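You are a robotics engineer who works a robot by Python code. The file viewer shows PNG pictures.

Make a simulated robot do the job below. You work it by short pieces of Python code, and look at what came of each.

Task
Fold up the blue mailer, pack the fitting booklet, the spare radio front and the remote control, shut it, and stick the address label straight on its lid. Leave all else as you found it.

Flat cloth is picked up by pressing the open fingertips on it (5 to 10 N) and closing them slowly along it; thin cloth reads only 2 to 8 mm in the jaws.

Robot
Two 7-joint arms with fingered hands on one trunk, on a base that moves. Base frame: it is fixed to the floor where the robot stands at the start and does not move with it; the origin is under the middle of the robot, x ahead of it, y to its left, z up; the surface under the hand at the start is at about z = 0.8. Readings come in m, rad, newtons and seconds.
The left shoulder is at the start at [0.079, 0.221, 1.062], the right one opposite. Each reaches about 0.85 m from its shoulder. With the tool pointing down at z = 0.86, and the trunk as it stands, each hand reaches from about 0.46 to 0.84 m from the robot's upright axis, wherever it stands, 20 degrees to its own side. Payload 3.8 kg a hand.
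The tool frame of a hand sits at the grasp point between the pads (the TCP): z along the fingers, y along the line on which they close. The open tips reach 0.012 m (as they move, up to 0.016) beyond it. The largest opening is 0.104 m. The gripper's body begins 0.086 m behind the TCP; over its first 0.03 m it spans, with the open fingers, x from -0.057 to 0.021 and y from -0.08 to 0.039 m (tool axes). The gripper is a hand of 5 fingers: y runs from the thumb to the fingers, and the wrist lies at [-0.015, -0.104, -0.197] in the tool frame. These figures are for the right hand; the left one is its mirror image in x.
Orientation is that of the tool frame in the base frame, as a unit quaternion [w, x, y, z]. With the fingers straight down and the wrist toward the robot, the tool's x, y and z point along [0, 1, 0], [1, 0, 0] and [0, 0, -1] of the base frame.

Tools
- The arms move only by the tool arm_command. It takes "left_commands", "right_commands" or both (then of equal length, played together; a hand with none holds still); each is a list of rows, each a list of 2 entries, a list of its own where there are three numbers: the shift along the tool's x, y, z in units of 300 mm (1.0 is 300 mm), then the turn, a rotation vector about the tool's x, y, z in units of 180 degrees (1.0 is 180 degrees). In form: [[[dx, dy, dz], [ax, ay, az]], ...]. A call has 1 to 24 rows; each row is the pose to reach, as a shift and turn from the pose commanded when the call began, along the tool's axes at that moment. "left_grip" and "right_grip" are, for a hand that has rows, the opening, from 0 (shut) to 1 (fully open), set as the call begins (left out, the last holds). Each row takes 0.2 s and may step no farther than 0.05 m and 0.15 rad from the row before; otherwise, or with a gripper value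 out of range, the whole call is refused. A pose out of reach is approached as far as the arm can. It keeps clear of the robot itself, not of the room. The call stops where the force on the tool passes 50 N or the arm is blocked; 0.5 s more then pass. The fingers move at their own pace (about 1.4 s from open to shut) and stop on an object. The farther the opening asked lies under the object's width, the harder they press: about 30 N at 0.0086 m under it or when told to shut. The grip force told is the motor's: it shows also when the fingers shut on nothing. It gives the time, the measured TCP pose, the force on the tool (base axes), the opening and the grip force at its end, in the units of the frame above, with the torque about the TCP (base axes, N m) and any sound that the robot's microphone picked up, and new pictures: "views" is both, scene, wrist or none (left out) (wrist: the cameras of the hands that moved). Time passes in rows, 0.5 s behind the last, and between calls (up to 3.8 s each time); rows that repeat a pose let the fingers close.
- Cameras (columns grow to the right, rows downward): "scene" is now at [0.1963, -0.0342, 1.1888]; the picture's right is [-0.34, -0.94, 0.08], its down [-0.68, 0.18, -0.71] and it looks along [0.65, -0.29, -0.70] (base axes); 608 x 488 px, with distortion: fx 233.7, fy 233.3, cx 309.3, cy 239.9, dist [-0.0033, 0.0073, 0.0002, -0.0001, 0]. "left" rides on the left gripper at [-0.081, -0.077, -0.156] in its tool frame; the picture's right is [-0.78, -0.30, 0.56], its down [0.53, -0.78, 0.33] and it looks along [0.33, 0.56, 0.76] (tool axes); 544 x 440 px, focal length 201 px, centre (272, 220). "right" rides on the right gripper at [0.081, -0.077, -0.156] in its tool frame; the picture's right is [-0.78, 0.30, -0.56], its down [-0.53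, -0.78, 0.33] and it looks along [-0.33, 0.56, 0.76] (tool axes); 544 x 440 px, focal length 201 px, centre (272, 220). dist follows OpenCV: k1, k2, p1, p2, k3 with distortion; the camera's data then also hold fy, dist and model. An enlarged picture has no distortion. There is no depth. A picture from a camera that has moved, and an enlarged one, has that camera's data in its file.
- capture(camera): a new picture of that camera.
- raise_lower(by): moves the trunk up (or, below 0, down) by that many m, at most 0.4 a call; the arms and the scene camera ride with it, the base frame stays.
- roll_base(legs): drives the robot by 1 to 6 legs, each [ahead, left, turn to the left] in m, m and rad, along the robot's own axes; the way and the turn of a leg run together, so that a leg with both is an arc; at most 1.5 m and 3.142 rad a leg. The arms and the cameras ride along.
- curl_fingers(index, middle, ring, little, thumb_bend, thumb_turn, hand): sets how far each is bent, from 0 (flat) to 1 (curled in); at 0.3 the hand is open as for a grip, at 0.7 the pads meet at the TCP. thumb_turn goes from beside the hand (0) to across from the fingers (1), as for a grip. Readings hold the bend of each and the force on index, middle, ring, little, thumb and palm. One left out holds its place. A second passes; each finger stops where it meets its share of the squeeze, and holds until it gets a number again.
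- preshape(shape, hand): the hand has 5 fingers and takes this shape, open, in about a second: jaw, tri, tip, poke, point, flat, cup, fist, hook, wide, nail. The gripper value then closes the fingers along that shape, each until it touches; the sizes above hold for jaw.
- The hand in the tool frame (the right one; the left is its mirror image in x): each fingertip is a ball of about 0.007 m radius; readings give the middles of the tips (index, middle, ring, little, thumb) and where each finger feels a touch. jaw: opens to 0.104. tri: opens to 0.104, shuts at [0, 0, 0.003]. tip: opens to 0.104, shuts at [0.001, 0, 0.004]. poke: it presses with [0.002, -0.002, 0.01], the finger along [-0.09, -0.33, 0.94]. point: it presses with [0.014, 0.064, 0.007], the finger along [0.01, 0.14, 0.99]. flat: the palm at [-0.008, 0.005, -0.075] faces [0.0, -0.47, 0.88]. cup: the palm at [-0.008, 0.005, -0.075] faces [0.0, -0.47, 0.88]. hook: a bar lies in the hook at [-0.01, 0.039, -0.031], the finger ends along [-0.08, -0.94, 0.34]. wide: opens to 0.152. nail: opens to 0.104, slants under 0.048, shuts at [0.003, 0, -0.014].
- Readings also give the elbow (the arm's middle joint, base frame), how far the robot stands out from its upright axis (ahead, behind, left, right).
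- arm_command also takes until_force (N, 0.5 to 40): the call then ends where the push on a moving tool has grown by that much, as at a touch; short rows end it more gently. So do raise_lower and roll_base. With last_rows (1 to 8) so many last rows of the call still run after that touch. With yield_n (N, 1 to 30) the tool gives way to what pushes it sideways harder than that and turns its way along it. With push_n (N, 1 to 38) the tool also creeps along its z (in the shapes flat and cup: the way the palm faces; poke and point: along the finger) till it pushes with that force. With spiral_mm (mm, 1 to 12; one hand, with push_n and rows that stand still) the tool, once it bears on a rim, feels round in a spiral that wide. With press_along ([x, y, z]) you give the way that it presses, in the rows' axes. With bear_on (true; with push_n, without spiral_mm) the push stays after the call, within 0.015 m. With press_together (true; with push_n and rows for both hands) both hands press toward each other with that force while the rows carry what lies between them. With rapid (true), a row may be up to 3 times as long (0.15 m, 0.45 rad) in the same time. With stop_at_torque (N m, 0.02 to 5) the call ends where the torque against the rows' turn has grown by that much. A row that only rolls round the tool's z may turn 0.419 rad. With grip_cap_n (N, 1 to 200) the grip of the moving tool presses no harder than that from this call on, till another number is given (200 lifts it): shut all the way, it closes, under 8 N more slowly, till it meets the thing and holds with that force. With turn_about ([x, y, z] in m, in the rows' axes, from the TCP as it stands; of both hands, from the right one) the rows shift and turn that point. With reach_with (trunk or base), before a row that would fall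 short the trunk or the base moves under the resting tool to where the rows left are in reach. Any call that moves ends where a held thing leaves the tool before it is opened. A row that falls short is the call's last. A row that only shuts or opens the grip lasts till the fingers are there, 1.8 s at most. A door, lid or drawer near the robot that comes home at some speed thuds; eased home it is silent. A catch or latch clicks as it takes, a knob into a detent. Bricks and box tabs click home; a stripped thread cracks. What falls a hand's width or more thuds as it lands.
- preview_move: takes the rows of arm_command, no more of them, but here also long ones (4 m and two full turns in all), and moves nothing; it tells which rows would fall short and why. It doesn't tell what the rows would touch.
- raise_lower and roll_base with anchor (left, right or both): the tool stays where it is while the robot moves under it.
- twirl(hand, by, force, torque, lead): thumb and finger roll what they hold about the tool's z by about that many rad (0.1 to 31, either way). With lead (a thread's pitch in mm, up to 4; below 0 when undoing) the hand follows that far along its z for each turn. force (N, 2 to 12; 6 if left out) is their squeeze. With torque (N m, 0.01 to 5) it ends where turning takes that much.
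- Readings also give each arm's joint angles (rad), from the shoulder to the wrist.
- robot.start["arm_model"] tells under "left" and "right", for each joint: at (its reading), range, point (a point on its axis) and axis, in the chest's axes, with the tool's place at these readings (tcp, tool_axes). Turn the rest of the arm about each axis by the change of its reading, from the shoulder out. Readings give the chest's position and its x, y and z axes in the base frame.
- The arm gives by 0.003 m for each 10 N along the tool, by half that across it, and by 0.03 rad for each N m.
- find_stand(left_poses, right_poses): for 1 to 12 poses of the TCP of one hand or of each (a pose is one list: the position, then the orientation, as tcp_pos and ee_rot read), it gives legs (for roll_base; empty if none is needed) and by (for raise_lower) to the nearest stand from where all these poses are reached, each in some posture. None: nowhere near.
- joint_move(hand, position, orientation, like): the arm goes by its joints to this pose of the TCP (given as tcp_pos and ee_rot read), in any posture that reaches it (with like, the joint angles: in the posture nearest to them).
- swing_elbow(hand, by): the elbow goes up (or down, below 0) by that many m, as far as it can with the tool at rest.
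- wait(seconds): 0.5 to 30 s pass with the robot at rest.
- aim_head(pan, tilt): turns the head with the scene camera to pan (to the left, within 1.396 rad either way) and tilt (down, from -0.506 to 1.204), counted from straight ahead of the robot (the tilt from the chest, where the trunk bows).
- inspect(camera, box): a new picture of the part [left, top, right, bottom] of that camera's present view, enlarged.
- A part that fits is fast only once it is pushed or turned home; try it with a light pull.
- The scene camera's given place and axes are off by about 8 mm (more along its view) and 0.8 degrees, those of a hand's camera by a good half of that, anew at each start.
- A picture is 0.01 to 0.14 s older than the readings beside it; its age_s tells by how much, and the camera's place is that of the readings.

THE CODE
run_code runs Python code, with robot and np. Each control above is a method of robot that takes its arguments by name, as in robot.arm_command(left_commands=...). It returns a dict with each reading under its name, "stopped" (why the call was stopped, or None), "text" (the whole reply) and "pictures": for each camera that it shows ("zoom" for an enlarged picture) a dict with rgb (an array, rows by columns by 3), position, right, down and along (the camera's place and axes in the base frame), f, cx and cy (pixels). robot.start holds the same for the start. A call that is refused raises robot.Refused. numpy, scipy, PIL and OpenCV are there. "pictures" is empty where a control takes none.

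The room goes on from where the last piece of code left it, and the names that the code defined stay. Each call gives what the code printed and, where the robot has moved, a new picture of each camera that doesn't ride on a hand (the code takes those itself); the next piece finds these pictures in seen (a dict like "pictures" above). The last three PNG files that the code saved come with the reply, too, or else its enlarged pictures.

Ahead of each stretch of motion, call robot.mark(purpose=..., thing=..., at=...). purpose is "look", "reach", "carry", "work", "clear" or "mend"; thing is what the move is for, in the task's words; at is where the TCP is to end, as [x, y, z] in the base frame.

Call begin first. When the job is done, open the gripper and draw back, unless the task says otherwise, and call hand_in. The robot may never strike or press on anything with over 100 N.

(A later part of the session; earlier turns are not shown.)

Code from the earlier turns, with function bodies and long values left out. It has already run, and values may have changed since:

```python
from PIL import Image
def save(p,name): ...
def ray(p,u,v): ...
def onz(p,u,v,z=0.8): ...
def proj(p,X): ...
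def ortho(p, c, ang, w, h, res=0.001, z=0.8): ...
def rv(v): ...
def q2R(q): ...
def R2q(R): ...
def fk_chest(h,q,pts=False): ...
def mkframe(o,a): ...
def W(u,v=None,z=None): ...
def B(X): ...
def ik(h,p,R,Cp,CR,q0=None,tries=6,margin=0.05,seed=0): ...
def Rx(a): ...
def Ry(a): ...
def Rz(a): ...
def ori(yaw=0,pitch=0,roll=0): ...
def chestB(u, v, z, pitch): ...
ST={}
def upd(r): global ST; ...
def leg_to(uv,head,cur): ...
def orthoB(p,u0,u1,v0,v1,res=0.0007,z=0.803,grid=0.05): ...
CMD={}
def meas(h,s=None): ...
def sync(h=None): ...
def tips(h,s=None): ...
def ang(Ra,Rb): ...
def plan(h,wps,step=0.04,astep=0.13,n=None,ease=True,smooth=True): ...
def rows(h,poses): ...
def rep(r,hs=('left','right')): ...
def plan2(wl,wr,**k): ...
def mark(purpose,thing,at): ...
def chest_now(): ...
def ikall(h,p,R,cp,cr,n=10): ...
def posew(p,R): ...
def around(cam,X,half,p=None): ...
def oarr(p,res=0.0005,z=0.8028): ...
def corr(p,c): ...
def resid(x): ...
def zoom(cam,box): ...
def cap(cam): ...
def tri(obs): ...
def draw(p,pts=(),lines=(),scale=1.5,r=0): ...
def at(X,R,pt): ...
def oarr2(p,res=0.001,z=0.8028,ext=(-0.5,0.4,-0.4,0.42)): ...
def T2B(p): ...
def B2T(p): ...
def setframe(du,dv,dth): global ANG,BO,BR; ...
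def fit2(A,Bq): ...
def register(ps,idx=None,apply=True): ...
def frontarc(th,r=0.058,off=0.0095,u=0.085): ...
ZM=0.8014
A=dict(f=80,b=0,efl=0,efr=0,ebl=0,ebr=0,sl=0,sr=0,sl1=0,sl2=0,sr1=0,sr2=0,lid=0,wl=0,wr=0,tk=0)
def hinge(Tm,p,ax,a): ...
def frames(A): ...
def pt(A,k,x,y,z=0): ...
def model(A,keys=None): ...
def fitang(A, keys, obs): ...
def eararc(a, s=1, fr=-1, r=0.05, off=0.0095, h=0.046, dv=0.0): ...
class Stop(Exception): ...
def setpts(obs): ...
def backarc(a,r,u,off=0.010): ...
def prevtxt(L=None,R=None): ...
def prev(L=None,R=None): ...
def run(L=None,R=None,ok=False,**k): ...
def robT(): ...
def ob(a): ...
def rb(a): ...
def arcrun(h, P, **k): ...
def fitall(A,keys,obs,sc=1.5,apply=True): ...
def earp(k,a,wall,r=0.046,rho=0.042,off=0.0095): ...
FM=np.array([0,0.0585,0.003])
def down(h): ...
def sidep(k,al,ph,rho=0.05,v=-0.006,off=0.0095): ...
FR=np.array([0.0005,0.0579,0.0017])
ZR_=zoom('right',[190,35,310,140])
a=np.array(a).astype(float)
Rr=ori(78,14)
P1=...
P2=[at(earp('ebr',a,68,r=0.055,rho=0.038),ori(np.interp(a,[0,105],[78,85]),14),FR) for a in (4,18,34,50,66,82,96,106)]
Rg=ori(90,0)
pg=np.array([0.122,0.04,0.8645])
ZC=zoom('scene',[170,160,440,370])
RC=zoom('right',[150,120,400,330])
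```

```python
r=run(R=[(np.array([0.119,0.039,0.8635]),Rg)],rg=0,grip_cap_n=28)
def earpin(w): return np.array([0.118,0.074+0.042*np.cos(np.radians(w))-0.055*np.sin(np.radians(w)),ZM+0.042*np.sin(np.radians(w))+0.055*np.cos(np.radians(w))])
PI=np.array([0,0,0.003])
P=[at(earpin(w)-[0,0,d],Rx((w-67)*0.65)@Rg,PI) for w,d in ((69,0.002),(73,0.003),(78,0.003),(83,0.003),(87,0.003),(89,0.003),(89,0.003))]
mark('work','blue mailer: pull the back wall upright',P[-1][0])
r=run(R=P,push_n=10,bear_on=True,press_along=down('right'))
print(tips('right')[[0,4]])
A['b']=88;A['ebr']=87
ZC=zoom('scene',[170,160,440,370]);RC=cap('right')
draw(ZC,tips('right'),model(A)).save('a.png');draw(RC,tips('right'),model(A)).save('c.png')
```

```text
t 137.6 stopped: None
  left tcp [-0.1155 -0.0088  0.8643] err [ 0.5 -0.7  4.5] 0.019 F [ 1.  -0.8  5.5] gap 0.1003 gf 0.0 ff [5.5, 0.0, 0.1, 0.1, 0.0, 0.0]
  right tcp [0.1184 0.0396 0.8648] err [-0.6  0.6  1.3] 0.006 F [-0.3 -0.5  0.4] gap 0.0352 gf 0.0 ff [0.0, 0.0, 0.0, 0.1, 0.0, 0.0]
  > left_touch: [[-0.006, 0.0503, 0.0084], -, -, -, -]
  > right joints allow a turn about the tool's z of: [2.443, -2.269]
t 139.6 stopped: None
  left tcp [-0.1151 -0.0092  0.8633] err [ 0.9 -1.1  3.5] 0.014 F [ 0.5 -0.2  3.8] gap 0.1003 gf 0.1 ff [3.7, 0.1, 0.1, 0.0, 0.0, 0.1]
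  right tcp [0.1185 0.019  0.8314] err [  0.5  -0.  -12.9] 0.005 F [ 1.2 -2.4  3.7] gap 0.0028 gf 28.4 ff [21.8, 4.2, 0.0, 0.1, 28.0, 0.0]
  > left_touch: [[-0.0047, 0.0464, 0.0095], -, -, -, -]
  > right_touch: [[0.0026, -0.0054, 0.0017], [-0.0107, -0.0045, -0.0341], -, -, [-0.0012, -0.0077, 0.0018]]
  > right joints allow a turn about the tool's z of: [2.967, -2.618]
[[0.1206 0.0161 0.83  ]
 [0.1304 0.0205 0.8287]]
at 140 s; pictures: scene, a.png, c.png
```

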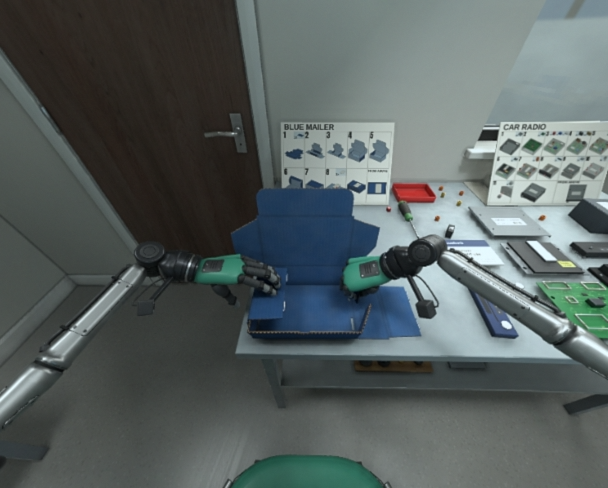

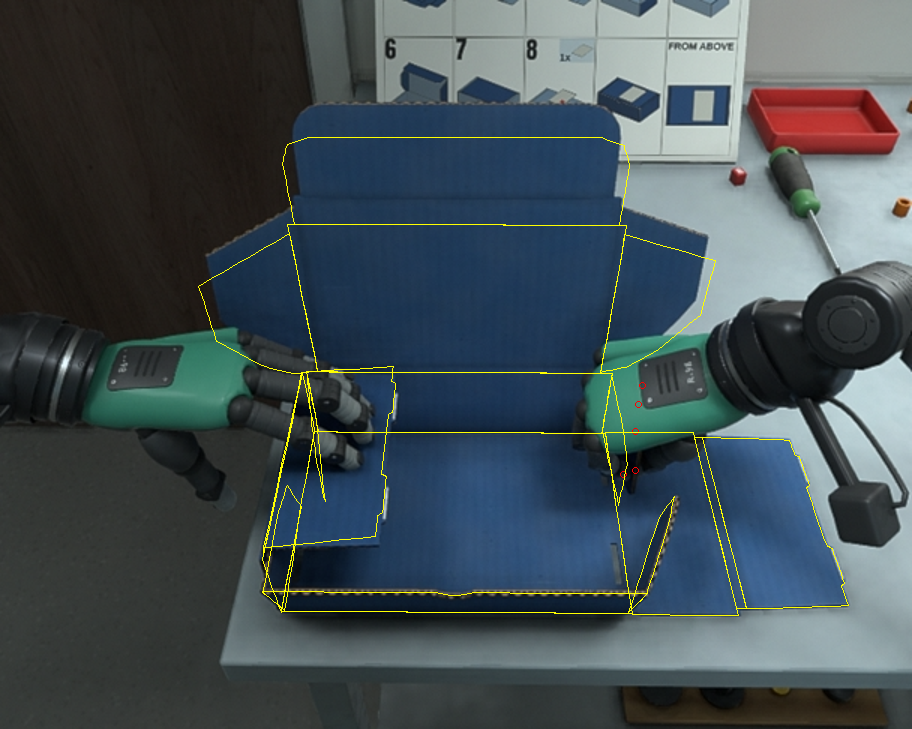

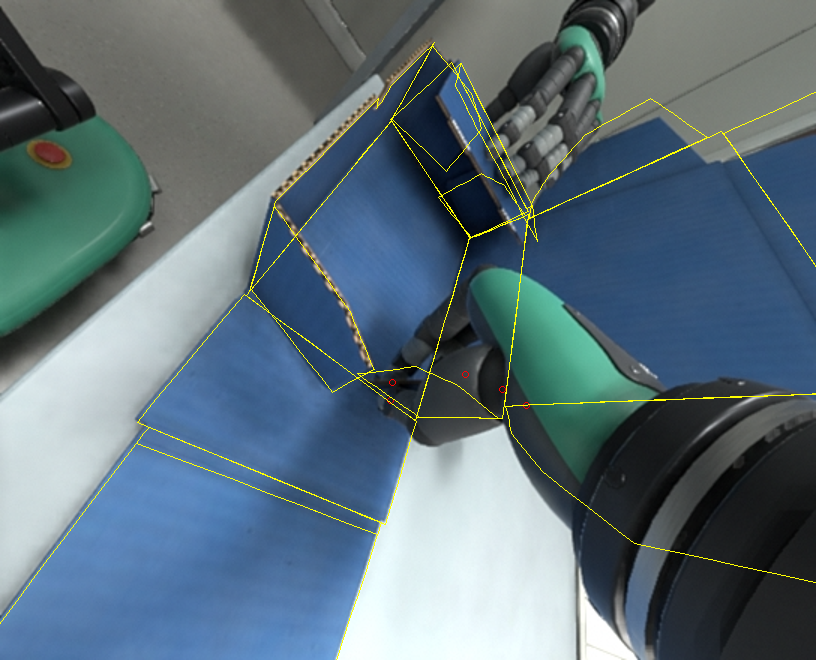

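```python
def gam(im,g=0.6):
    a=np.array(im).astype(float);return Image.fromarray(np.clip((a/255)**g*255,0,255).astype(np.uint8))
A['lid']=-5;A['sl1']=15;A['sl2']=72
ZR_=zoom('right',[235,20,385,175]);gam(draw(ZR_,scale=2)).save('a.png')
gam(draw(ZR_,lines=model(A),scale=2)).save('b.png')
print(ST['t'],tips('left'))
```

```text
139.6 [[-0.0692 -0.0136  0.8839]
 [-0.0631  0.0029  0.8909]
 [-0.0644  0.0194  0.8933]
 [-0.0778  0.0351  0.9076]
 [-0.1645 -0.0107  0.8309]]
at 140 s; pictures: a.png, b.png
```

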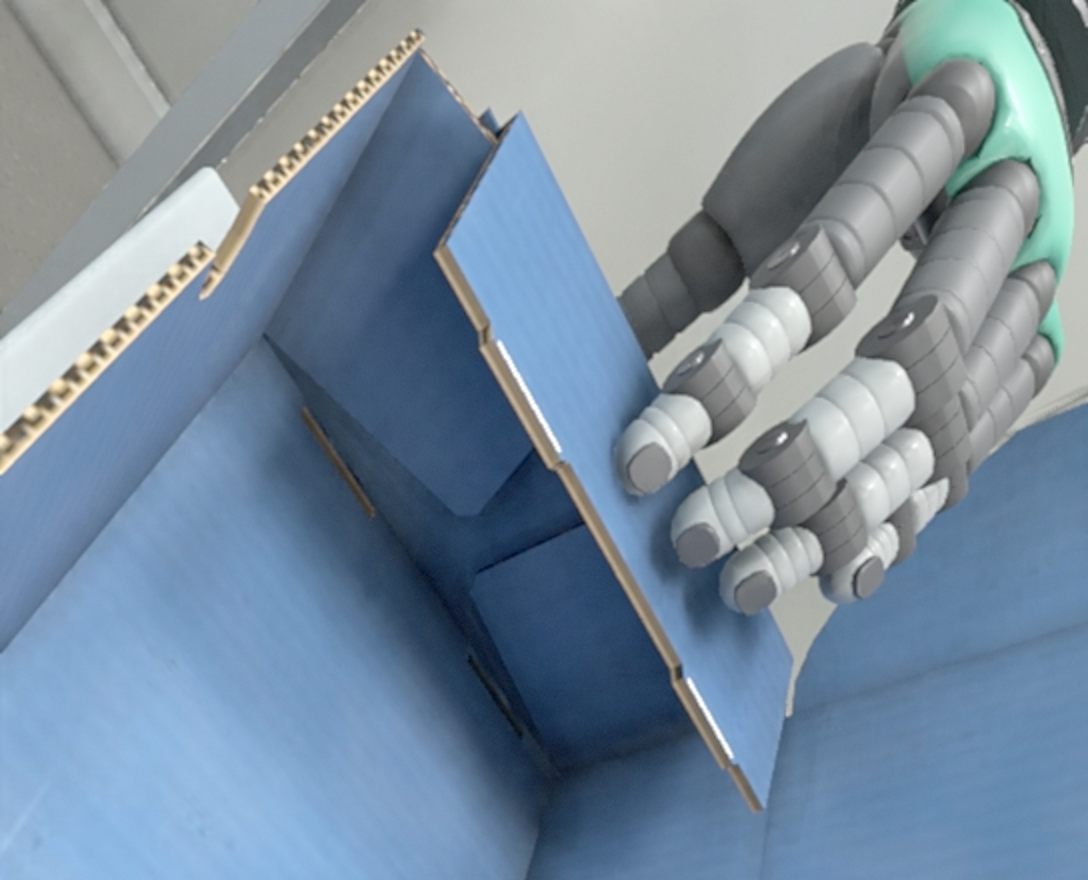

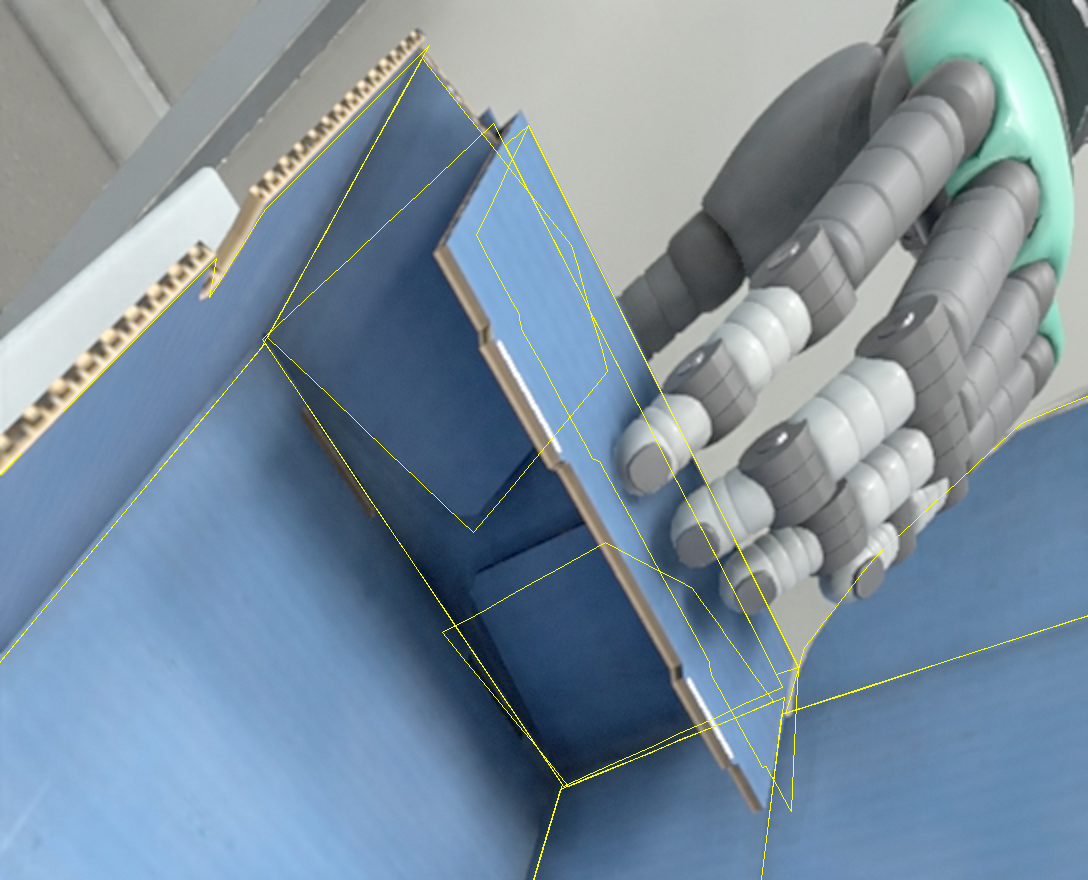

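```python
def jawpose(k,fs,fh,ts,th,v=-0.011):
    # finger and thumb centres (mm inward from the side hinge, mm high)
    sg=1 if k=='r' else -1
    f=np.array([sg*(0.118-fs/1000),v,0.8+fh/1000]);t=np.array([sg*(0.118-ts/1000),v,0.8+th/1000])
    pi=np.degrees(np.arctan2(fh-th,fs-ts));R=ori(90*sg,pi)
    return at((f+t)/2,R,(0,0,0.003)),max(0,(np.linalg.norm(f-t)-0.015)/0.104)
pa,ga=jawpose('l',52.6,61,-10,45);print(pa[0],ga)
mark('work','blue mailer: roll the left side wall over',jawpose('l',16,30,-9,30)[0][0])
r=run(L=plan('left',[pa],n=4),lg=ga,hold=1,ok=True)
print(tips('left'))
ZR_=zoom('right',[235,20,385,175]);gam(draw(ZR_,scale=2)).save('a.png')
ZC=zoom('scene',[200,220,440,370]);draw(ZC,tips('left')).save('b.png')
```

```text
[-0.0974 -0.011   0.8559] 0.4770421414822272
t 141.4 stopped: None
  left tcp [-0.0962 -0.0103  0.865 ] err [1.3 0.7 9.1] 0.033 F [ 0.6  1.5 13.7] gap 0.0633 gf 11.1 ff [2.5, 12.5, 0.0, 0.0, 3.7, 0.0]
  right tcp [0.1191 0.0198 0.8274] err [ 0.6  0.8 -4. ] 0.006 F [ 0.8 -3.3  8.2] gap 0.0028 gf 28.4 ff [21.3, 6.1, 0.1, 0.0, 29.1, 0.0]
  > left_touch: [[-0.0062, 0.0415, 0.009], [0.0086, 0.0441, 0.0111], -, -, [0.0002, -0.0253, 0.0032]]
  > right_touch: [[0.0021, -0.0056, 0.0008], [-0.0116, -0.0051, -0.0356], -, -, [-0.0013, -0.0076, 0.0016]]
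  > left joints allow a turn about the tool's z of: [2.269, -2.618]
[[-0.0524 -0.0166  0.8729]
 [-0.0524  0.0016  0.875 ]
 [-0.0585  0.0163  0.8765]
 [-0.0604  0.0314  0.8888]
 [-0.1248 -0.0097  0.8534]]
at 142 s; pictures: scene, a.png, b.png
```

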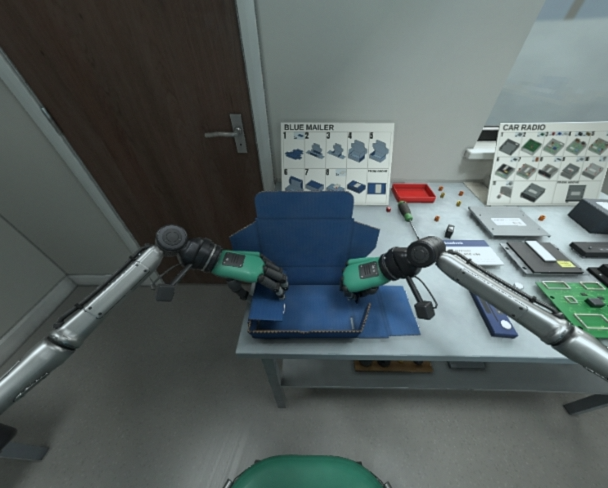

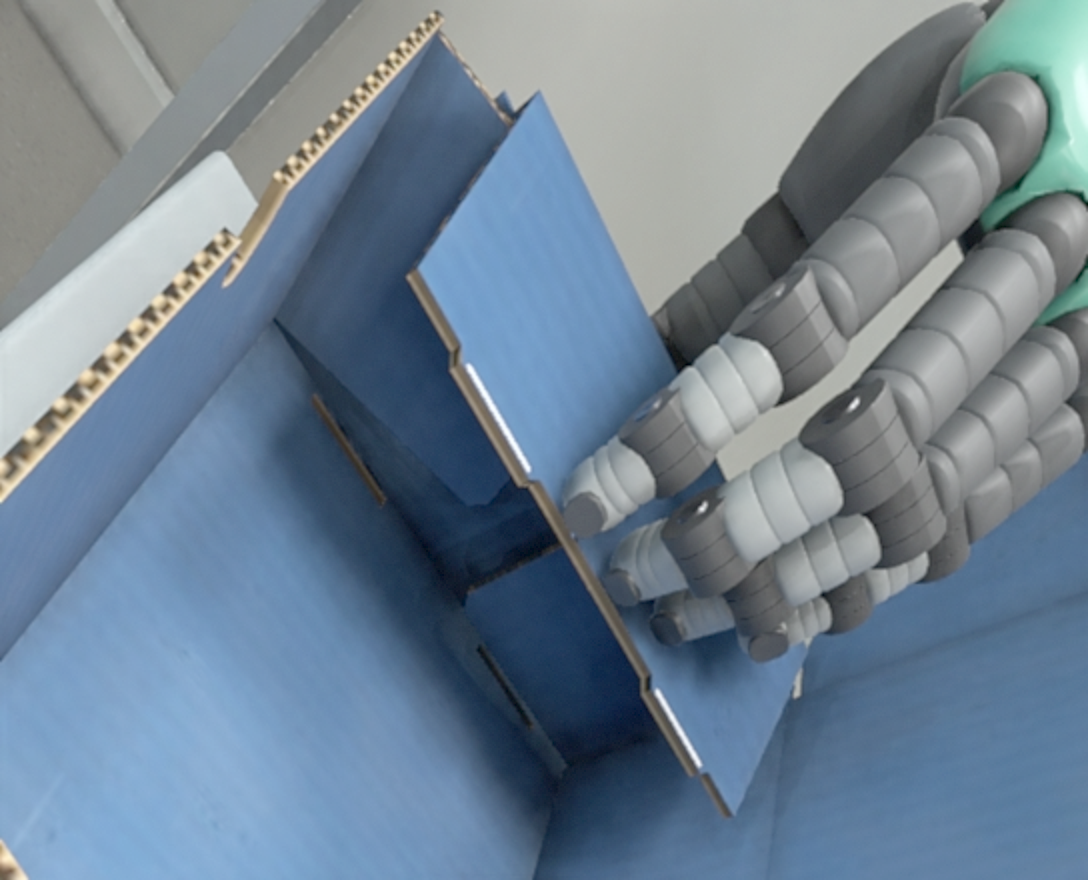

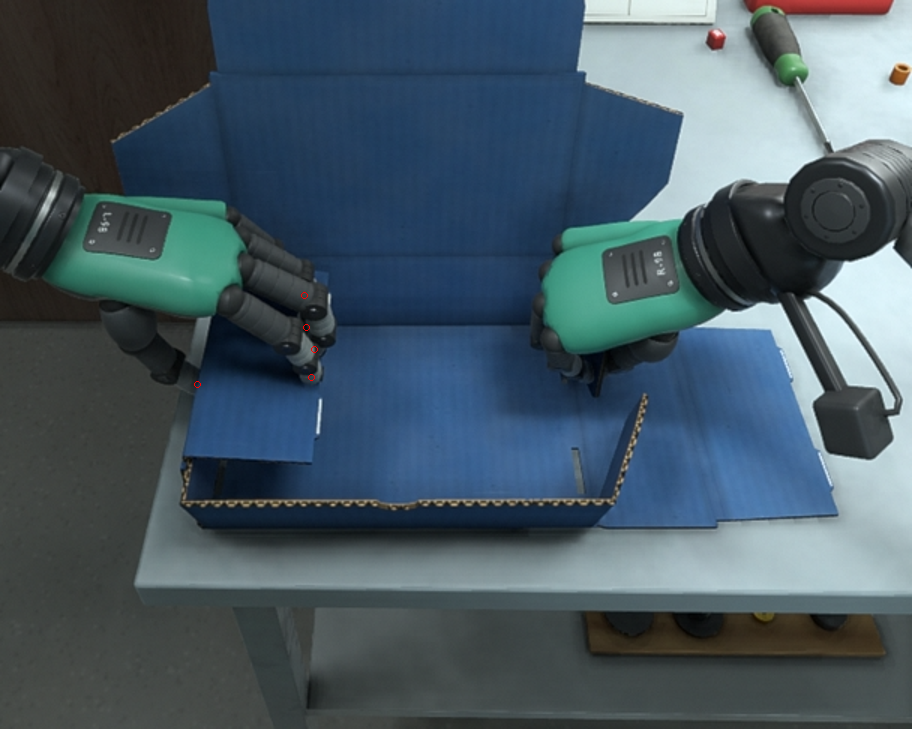

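```python
mark('mend','blue mailer: ease the jam',CMD['left'][0]+[0,0,0.012])
p,R=CMD['left']
r=run(L=plan('left',[(p+[0,0,0.013],R)],n=2),ok=True)
LC0=CMD['left']
sync('right');p,R=CMD['right']
mark('reach','blue mailer: front wall',(0.06,-0.06,0.92))
r=run(R=[(p+[0,0,0.003],R)]*3+plan('right',[(p+[0,-0.004,0.03],R),(p+[0,-0.015,0.07],R)],n=4),rg=0.35,grip_cap_n=200,ok=True)
sync('right')
ZC=zoom('scene',[170,160,440,370]);RC=cap('right')
A['b']=82;A['lid']=0
draw(ZC,tips('left'),model(A)).save('a.png');draw(RC,tips('right'),model(A)).save('c.png')
```

```text
t 142.4 stopped: None
  left tcp [-0.0981 -0.0104  0.8717] err [-0.6  0.6  2.8] 0.019 F [-3.2 -0.8  4.5] gap 0.0512 gf 18.4 ff [4.8, 7.8, 0.0, 0.1, 10.8, 0.0]
  right tcp [0.1178 0.02   0.8271] err [-0.7  1.  -4.3] 0.008 F [ 2.4 -4.4  8.1] gap 0.0028 gf 27.9 ff [21.3, 7.0, 0.1, 0.0, 29.5, 0.1]
  > left_touch: [[-0.0089, 0.0378, 0.0116], [0.0087, 0.0368, 0.0124], -, -, [0.0004, -0.0245, 0.0042]]
  > right_touch: [[0.0009, -0.0052, 0.0016], [-0.0109, -0.005, -0.0362], -, -, [-0.0001, -0.0073, 0.002]]
  > left joints allow a turn about the tool's z of: [2.269, -2.443]
t 144.3 stopped: None
  left tcp [-0.0966 -0.0116  0.8726] err [ 0.9 -0.6  3.7] 0.014 F [-0.9 -1.1  5.7] gap 0.0492 gf 2.8 ff [0.0, 7.2, 0.0, 0.1, 2.9, 0.1]
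  right tcp [0.1182 0.0062 0.8929] err [ 0.4  1.2 -4.2] 0.013 F [-0.7  0.5  0.5] gap 0.036 gf 0.0 ff [0.1, 0.1, 0.1, 0.0, 0.1, 0.1]
  > left_touch: [-, [0.0092, 0.0346, 0.0121], -, -, [0.0003, -0.0234, 0.0035]]
  > right joints allow a turn about the tool's z of: [2.967, -2.793]
at 144 s; pictures: scene, a.png, c.png
```

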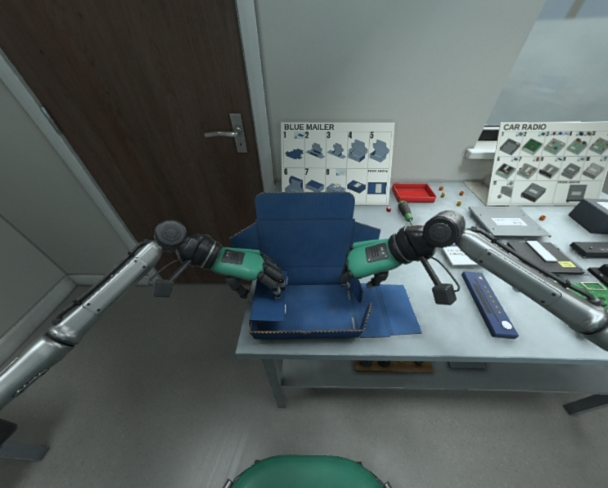

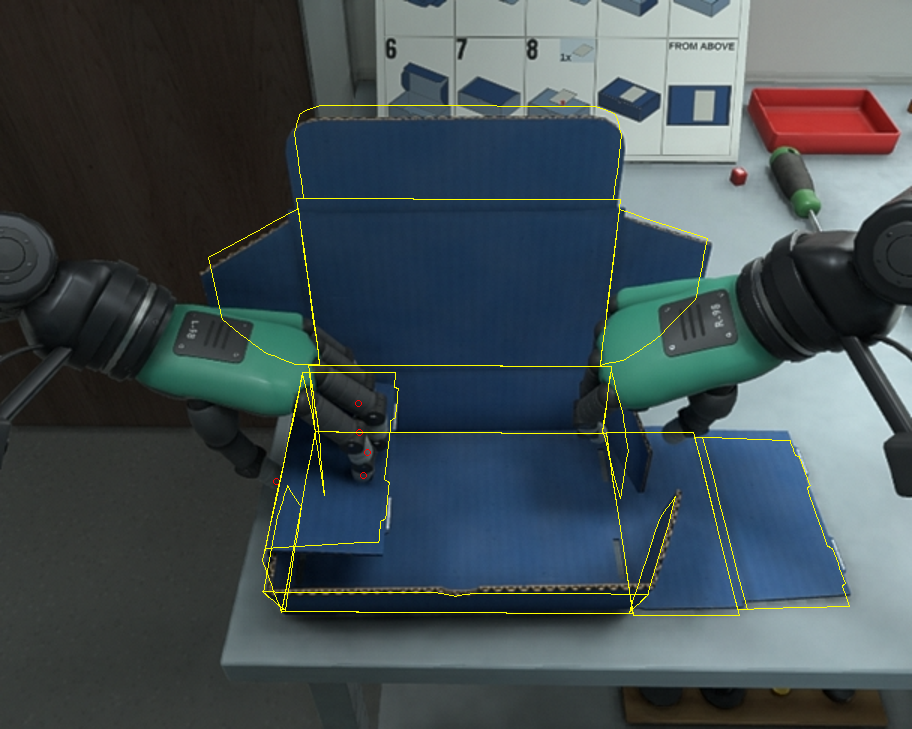

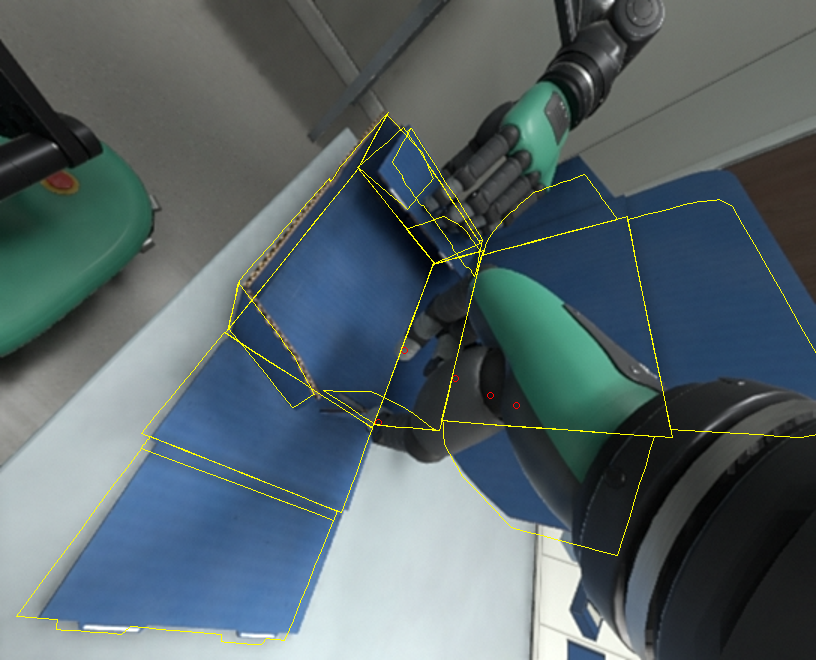

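```python
register([ZC,RC],idx=[2,3,5,6]);sync('right')
Rh=ori(3,-24)
p,R=CMD['right']
r=run(R=plan('right',[(p+[-0.01,-0.02,0.018],Rx(8)@ori(72,-4)),at((0.045,-0.008,0.885),ori(15,-20),FM)]),rg=1.0)
r=upd(robot.preshape(shape='jaw',hand='right'));sync('right');print(tips('right'))
r=run(R=plan('right',[at((0.04,-0.008,0.85),Rh,FM),at((0.04,-0.008,0.815),Rh,FM)],step=0.02))
r=run(R=[CMD['right']]*3,push_n=18,bear_on=True,press_along=down('right'))
print(tips('right'))
A['b']=85;A['f']=77
RC=cap('right');draw(RC,tips('right'),model(A)).save('c.png')
```

```text
used [2, 3, 5, 6] of 6 t [0.0013 0.0038] th 1.0087396227951713 res 0.0017080057432543047
box in table frame [-0.1348 -0.0745] 1.1840440307790017
t 147.2 stopped: None
  left tcp [-0.0978 -0.0136  0.8728] err [ 1.1 -0.6  3.9] 0.014 F [ 0.2 -0.3  5.6] gap 0.05 gf 2.1 ff [0.0, 5.6, 0.0, 0.1, 1.1, 0.1]
  right tcp [ 0.0599 -0.058   0.9067] err [ 1.   2.1 -1.1] 0.003 F [ 0.1 -0.4 -0.5] gap 0.0977 gf 0.1 ff [0.1, 0.0, 0.0, 0.1, 0.0, 0.1]
  > left_touch: [-, [0.0093, 0.0336, 0.0119], -, -, [0.0, -0.0225, 0.0052]]
  > right joints allow a turn about the tool's z of: [2.443, -3.491]
[[ 0.0401 -0.0073  0.8851]
 [ 0.0567 -0.0073  0.8841]
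 [ 0.0746 -0.004   0.8861]
 [ 0.0885 -0.0001  0.9032]
 [ 0.0742 -0.1113  0.9263]]
t 149.8 stopped: None
  left tcp [-0.0979 -0.0137  0.8725] err [ 1.1 -0.6  3.6] 0.014 F [-0.2 -0.4  5.6] gap 0.05 gf 2.2 ff [0.0, 6.1, 0.0, 0.1, 1.6, 0.1]
  right tcp [ 0.0416 -0.0606  0.8421] err [-1.1 -0.4  0.6] 0.008 F [-0.1 -0.6  0.6] gap 0.0946 gf 0.1 ff [0.0, 0.0, 0.0, 0.1, 0.0, 0.1]
  > left_touch: [-, [0.0092, 0.0336, 0.0112], -, -, [0.0001, -0.0231, 0.0042]]
  > right joints allow a turn about the tool's z of: [2.443, -2.967]
t 151.1 stopped: None
  left tcp [-0.0981 -0.014   0.8725] err [ 0.9 -1.   3.6] 0.014 F [-0.6  1.2  4.1] gap 0.0499 gf 2.1 ff [0.1, 5.7, 0.1, 0.1, 1.5, 0.1]
  right tcp [ 0.0418 -0.0585  0.8365] err [-1.   1.6 -5. ] 0.02 F [ 1.6  0.4 15.1] gap 0.0926 gf 0.0 ff [0.0, 13.5, 0.0, 0.0, 1.9, 0.0]
  > left_touch: [-, [0.0098, 0.0337, 0.0116], -, -, [0.0003, -0.0227, 0.0046]]
  > right_touch: [-, [-0.0085, 0.0582, 0.0104], -, -, [0.0011, -0.0499, -0.0146]]
  > right joints allow a turn about the tool's z of: [2.443, -2.793]
[[ 0.0332 -0.006   0.8122]
 [ 0.0504 -0.008   0.8108]
 [ 0.0674 -0.0034  0.8121]
 [ 0.0817  0.0033  0.8318]
 [ 0.044  -0.1154  0.8594]]
at 151 s; pictures: scene, c.png
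```

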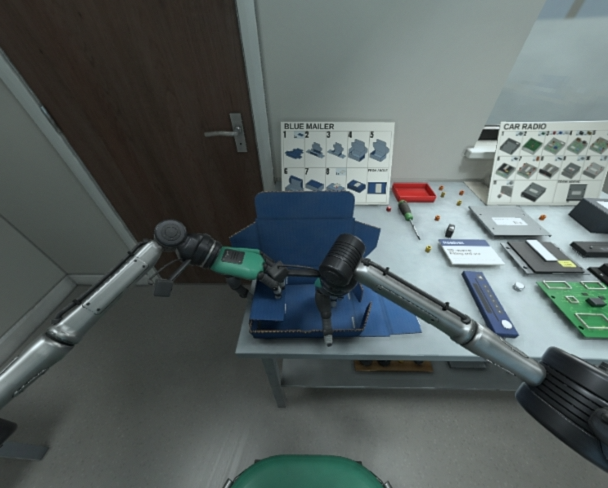

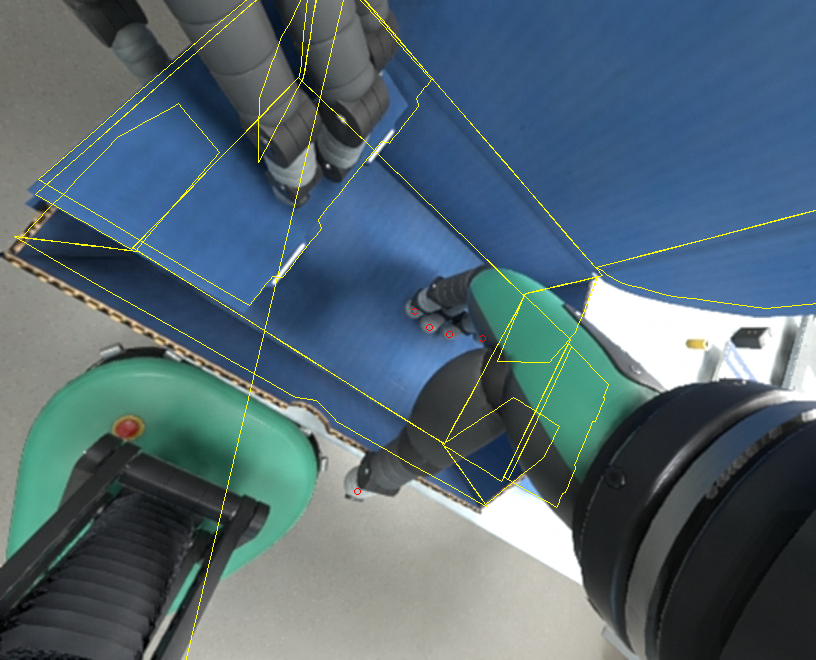

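```python
p,R=CMD['left']
r=run(L=plan('left',[(p+[0,0,0.013],R)],n=2),ok=True)
mark('work','blue mailer: hold the front wall upright',meas('right')[0])
r=upd(robot.curl_fingers(thumb_bend=0.55,hand='right'));sync('right');rep(r);print(tips('right'),r['right_bend'])
A['f']=88
RC=cap('right');draw(RC,tips('right'),model(A)).save('c.png')
```

```text
t 152.2 stopped: None
  left tcp [-0.1013 -0.015   0.8841] err [-2.3 -1.9  2.2] 0.007 F [-0.3  0.8 -0.2] gap 0.0481 gf 0.4 ff [0.0, 0.3, 0.0, 0.0, 0.5, 0.0]
  right tcp [ 0.0417 -0.0597  0.8365] err [-0.  -1.2  0. ] 0.005 F [ 0.7 -3.9 18.3] gap 0.093 gf 0.2 ff [0.1, 16.3, 0.1, 0.1, 2.4, 0.1]
  > left_touch: [-, [0.0073, 0.0297, 0.0118], -, -, [0.0004, -0.0216, 0.0063]]
  > right_touch: [-, [-0.0082, 0.059, 0.0119], -, -, [0.0008, -0.0487, -0.0156]]
  > left joints allow a turn about the tool's z of: [2.269, -2.443]
t 153.3 stopped: None
  left tcp [-0.1012 -0.0152  0.8843] err [-2.2 -2.1  2.4] 0.007 F [-0.  -0.5  0.7] gap 0.0481 gf 1.2 ff [0.0, 0.3, 0.0, 0.0, 0.4, 0.0]
  right tcp [ 0.0419 -0.0615  0.8369] err [0. 0. 0.] 0.0 F [ 0.9 -5.6 17.8] gap 0.0717 gf 10.1 ff [0.0, 16.4, 0.1, 0.0, 4.0, 0.1]
  > left_touch: [-, [0.0076, 0.0295, 0.0115], -, -, [0.0009, -0.0221, 0.0057]]
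  > right_touch: [-, [-0.008, 0.0598, 0.0112], -, -, [0.0046, -0.0288, -0.0268]]
[[ 0.0333 -0.0088  0.8129]
 [ 0.0499 -0.0092  0.8113]
 [ 0.0674 -0.0062  0.8129]
 [ 0.0817  0.0004  0.8327]
 [ 0.0379 -0.0887  0.8448]] [0.32, 0.31, 0.3, 0.3, 0.57, 0.97]
at 153 s; pictures: scene, c.png
```

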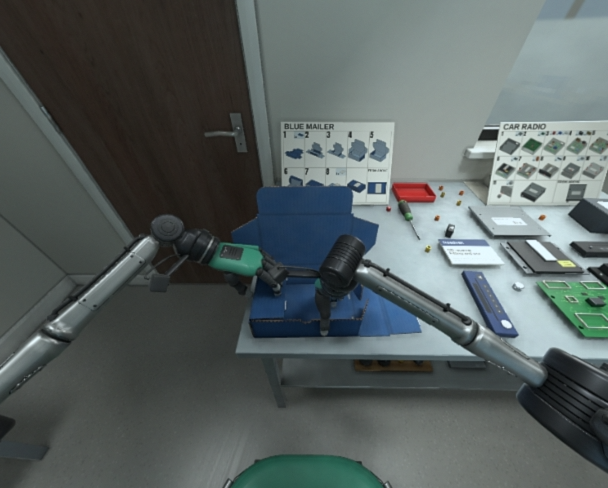

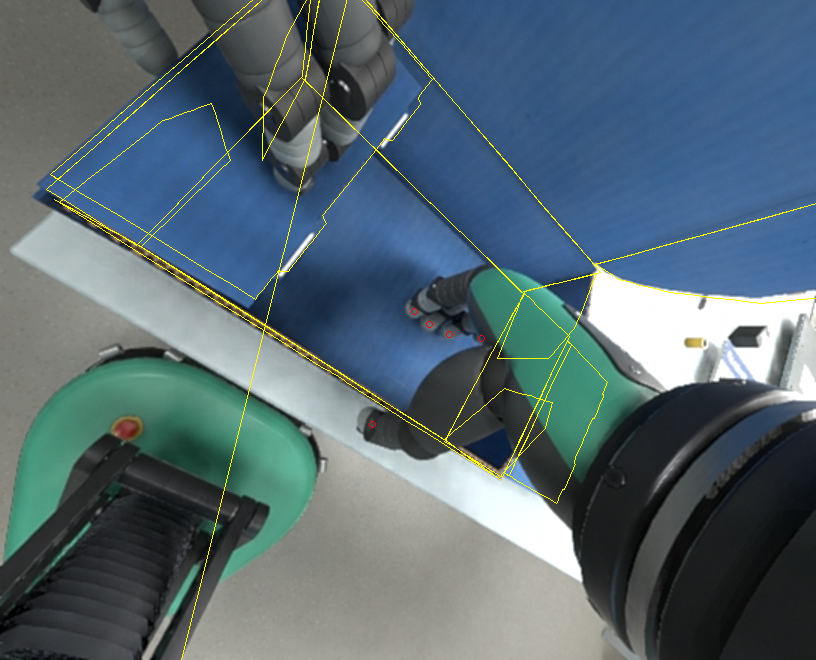

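```python
mark('work','blue mailer: roll the left side wall over',jawpose('l',16,30,-9,30)[0][0])
pa,ga=jawpose('l',52.6,61,-11,45)
r=run(L=plan('left',[pa],n=4),hold=1,ok=True)
print(tips('left'))
RC=cap('right');draw(RC,tips('left'),model(A)).save('c.png')
ZC=zoom('scene',[170,160,440,370]);draw(ZC,tips('left'),model(A,['b','lid'])).save('a.png')
```

```text
t 154.6 stopped: None
  left tcp [-0.1004 -0.0122  0.8605] err [-2.5 -1.2  4.6] 0.006 F [ 0.5 -0.8  2.7] gap 0.0488 gf 0.7 ff [0.0, 1.5, 0.1, 0.0, 0.7, 0.1]
  right tcp [ 0.0419 -0.0617  0.8368] err [-0.1 -0.1 -0.1] 0.002 F [ 1.8 -6.4 19. ] gap 0.0717 gf 9.9 ff [0.0, 16.6, 0.0, 0.0, 4.2, 0.1]
  > left_touch: [-, [0.0116, 0.0292, 0.0116], -, -, [0.0002, -0.0219, 0.0048]]
  > right_touch: [-, [-0.0084, 0.0611, 0.0111], -, -, [0.0035, -0.0284, -0.0273]]
  > left joints allow a turn about the tool's z of: [2.269, -2.618]
[[-0.0641 -0.0181  0.8653]
 [-0.0694 -0.0011  0.8637]
 [-0.0731  0.014   0.8671]
 [-0.0736  0.0296  0.8798]
 [-0.1274 -0.0133  0.8505]]
at 155 s; pictures: scene, c.png, a.png
```

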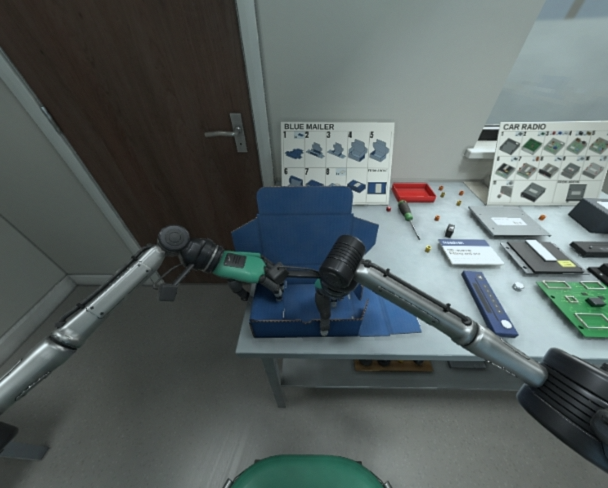

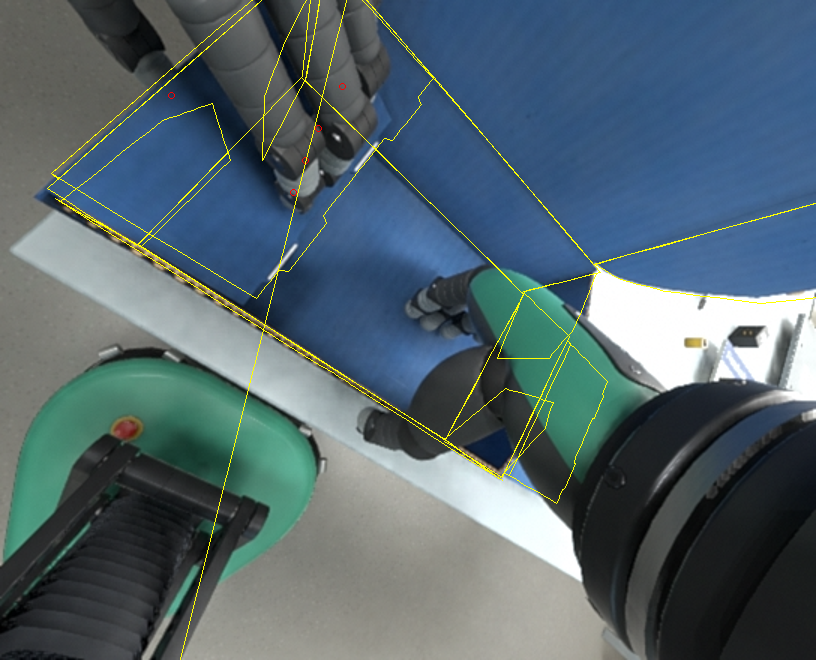

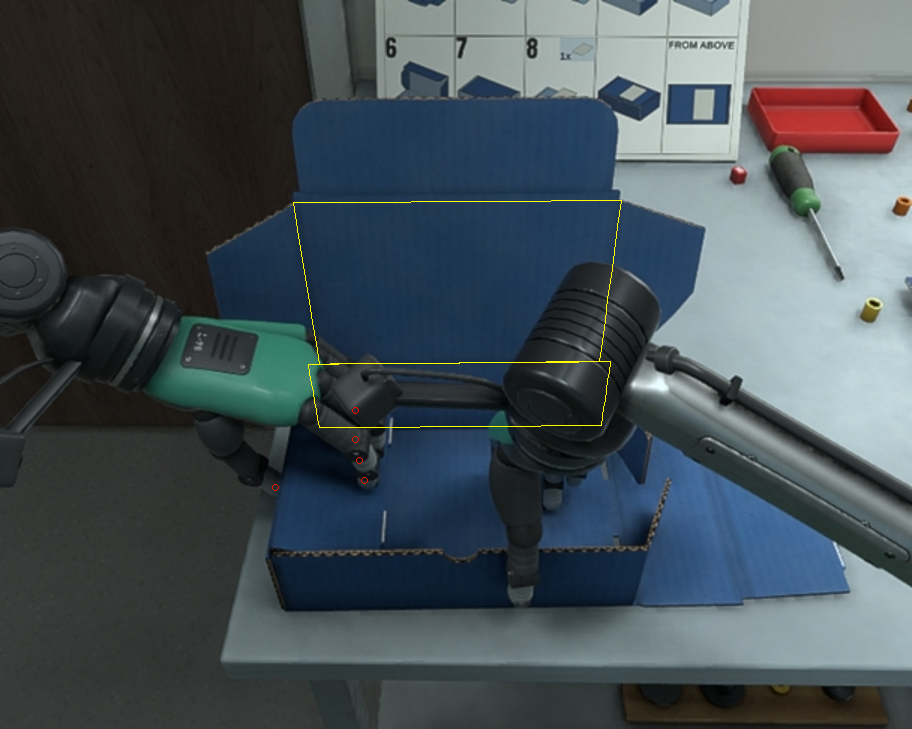

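```python
pm,_=jawpose('l',48,49,-10,41)
pb,gb=jawpose('l',39,37,-10,37);print(pb[0],gb)
r=run(L=plan('left',[(pm[0]-[0,0,0.002],pm[1]),(pb[0]-[0,0,0.002],pb[1])],n=4),lg=gb,hold=1,ok=True)
print(tips('left'))
RC=cap('right');draw(RC,tips('left')).save('c.png')
ZC=zoom('scene',[200,230,380,370]);draw(ZC,tips('left')).save('a.png')
```

```text
[-0.1035 -0.011   0.84  ] 0.3269230769230771
t 156.0 stopped: None
  left tcp [-0.1051 -0.0118  0.8425] err [-1.6 -0.8  4.5] 0.011 F [-5.8  0.5  3.7] gap 0.0336 gf 9.9 ff [0.4, 1.9, 0.0, 0.0, 8.5, 0.0]
  right tcp [ 0.0417 -0.0618  0.8368] err [-0.2 -0.3 -0.1] 0.002 F [ 2.3 -5.7 18. ] gap 0.0719 gf 10.7 ff [0.1, 16.4, 0.0, 0.0, 4.3, 0.1]
  > left_touch: [[-0.0058, 0.018, 0.0061], [0.0097, 0.0182, 0.0075], -, -, [-0.0007, -0.0134, 0.0026]]
  > right_touch: [-, [-0.0088, 0.0608, 0.0105], -, -, [0.0047, -0.029, -0.0268]]
  > left joints allow a turn about the tool's z of: [2.443, -2.618]
[[-0.0805 -0.0184  0.839 ]
 [-0.0822 -0.0008  0.8401]
 [-0.0807  0.0151  0.8427]
 [-0.0796  0.0315  0.855 ]
 [-0.124  -0.0126  0.8405]]
at 156 s; pictures: scene, c.png, a.png
```

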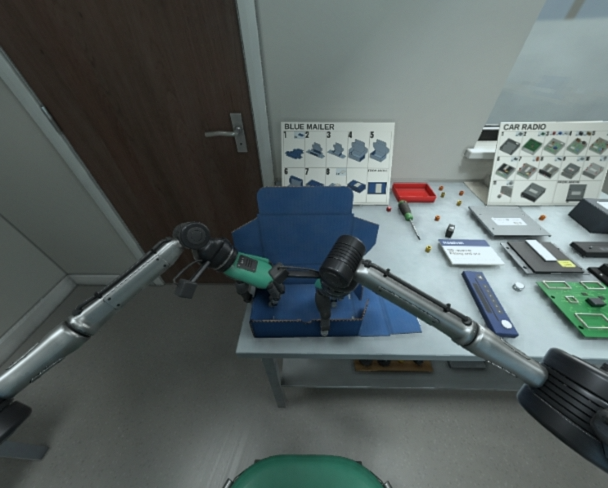

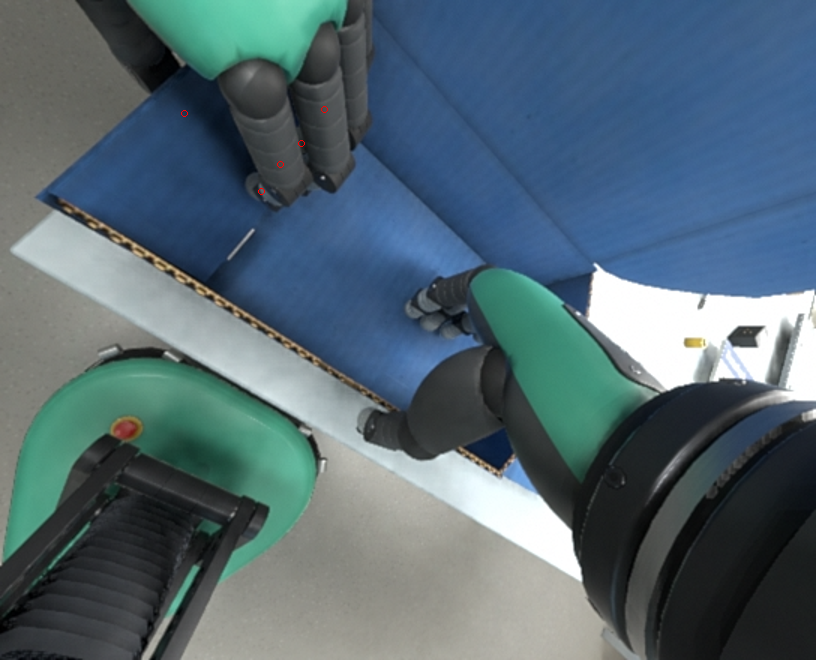

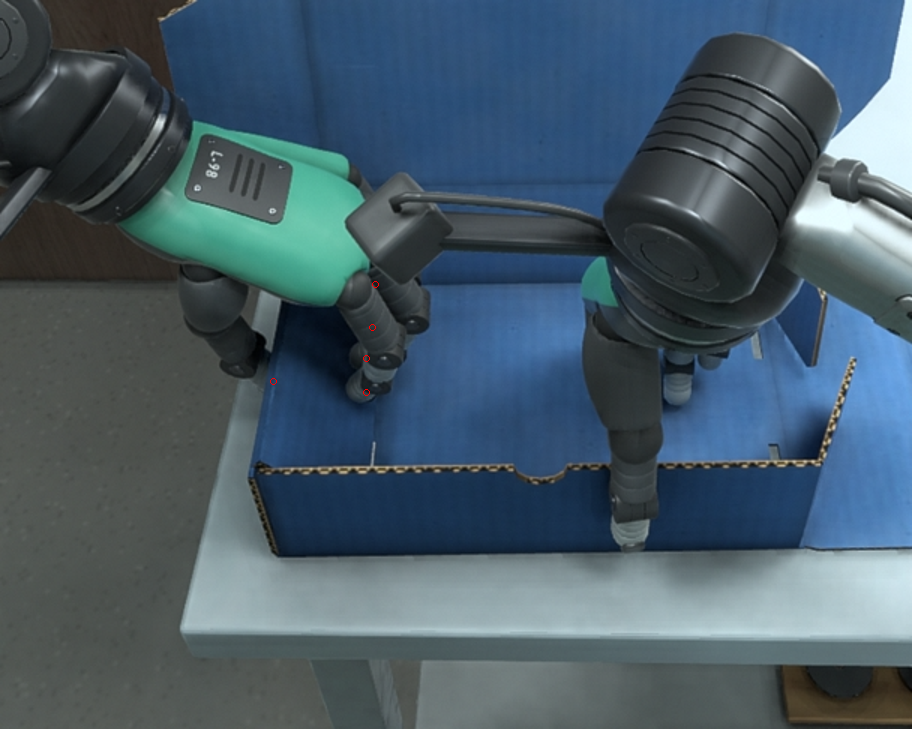

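```python
pc=(np.array([-0.1125,-0.011,0.83]),ori(-90,0))
r=run(L=plan('left',[pc],n=3),lg=0,hold=4,grip_cap_n=30,ok=True)
print(tips('left'))
RC=cap('right');draw(RC,tips('left')).save('c.png')
ZC=zoom('scene',[200,230,380,370]);draw(ZC,tips('left')).save('a.png')
```

```text
t 158.1 stopped: None
  left tcp [-0.1144 -0.0122  0.8376] err [-1.9 -1.2  7.6] 0.01 F [-5.7  0.2 12. ] gap 0.0244 gf 30.2 ff [7.9, 6.5, 3.2, 0.1, 23.2, 0.0]
  right tcp [ 0.0418 -0.0621  0.8368] err [-0.1 -0.6 -0.1] 0.002 F [ 1.5 -4.3 17.2] gap 0.0715 gf 9.9 ff [0.0, 16.2, 0.0, 0.1, 3.5, 0.1]
  > left_touch: [[-0.0058, 0.0148, 0.0039], [0.0106, 0.0147, 0.0044], [0.0269, 0.0126, 0.0016], -, [-0.0005, -0.0075, 0.001]]
  > right_touch: [-, [-0.0083, 0.0617, 0.0112], -, -, [0.0037, -0.029, -0.0263]]
  > left joints allow a turn about the tool's z of: [2.443, -2.793]
[[-0.0954 -0.0185  0.8345]
 [-0.0953 -0.0015  0.8353]
 [-0.0957  0.0153  0.8386]
 [-0.0917  0.0295  0.8499]
 [-0.126  -0.0113  0.8367]]
at 158 s; pictures: scene, c.png, a.png
```

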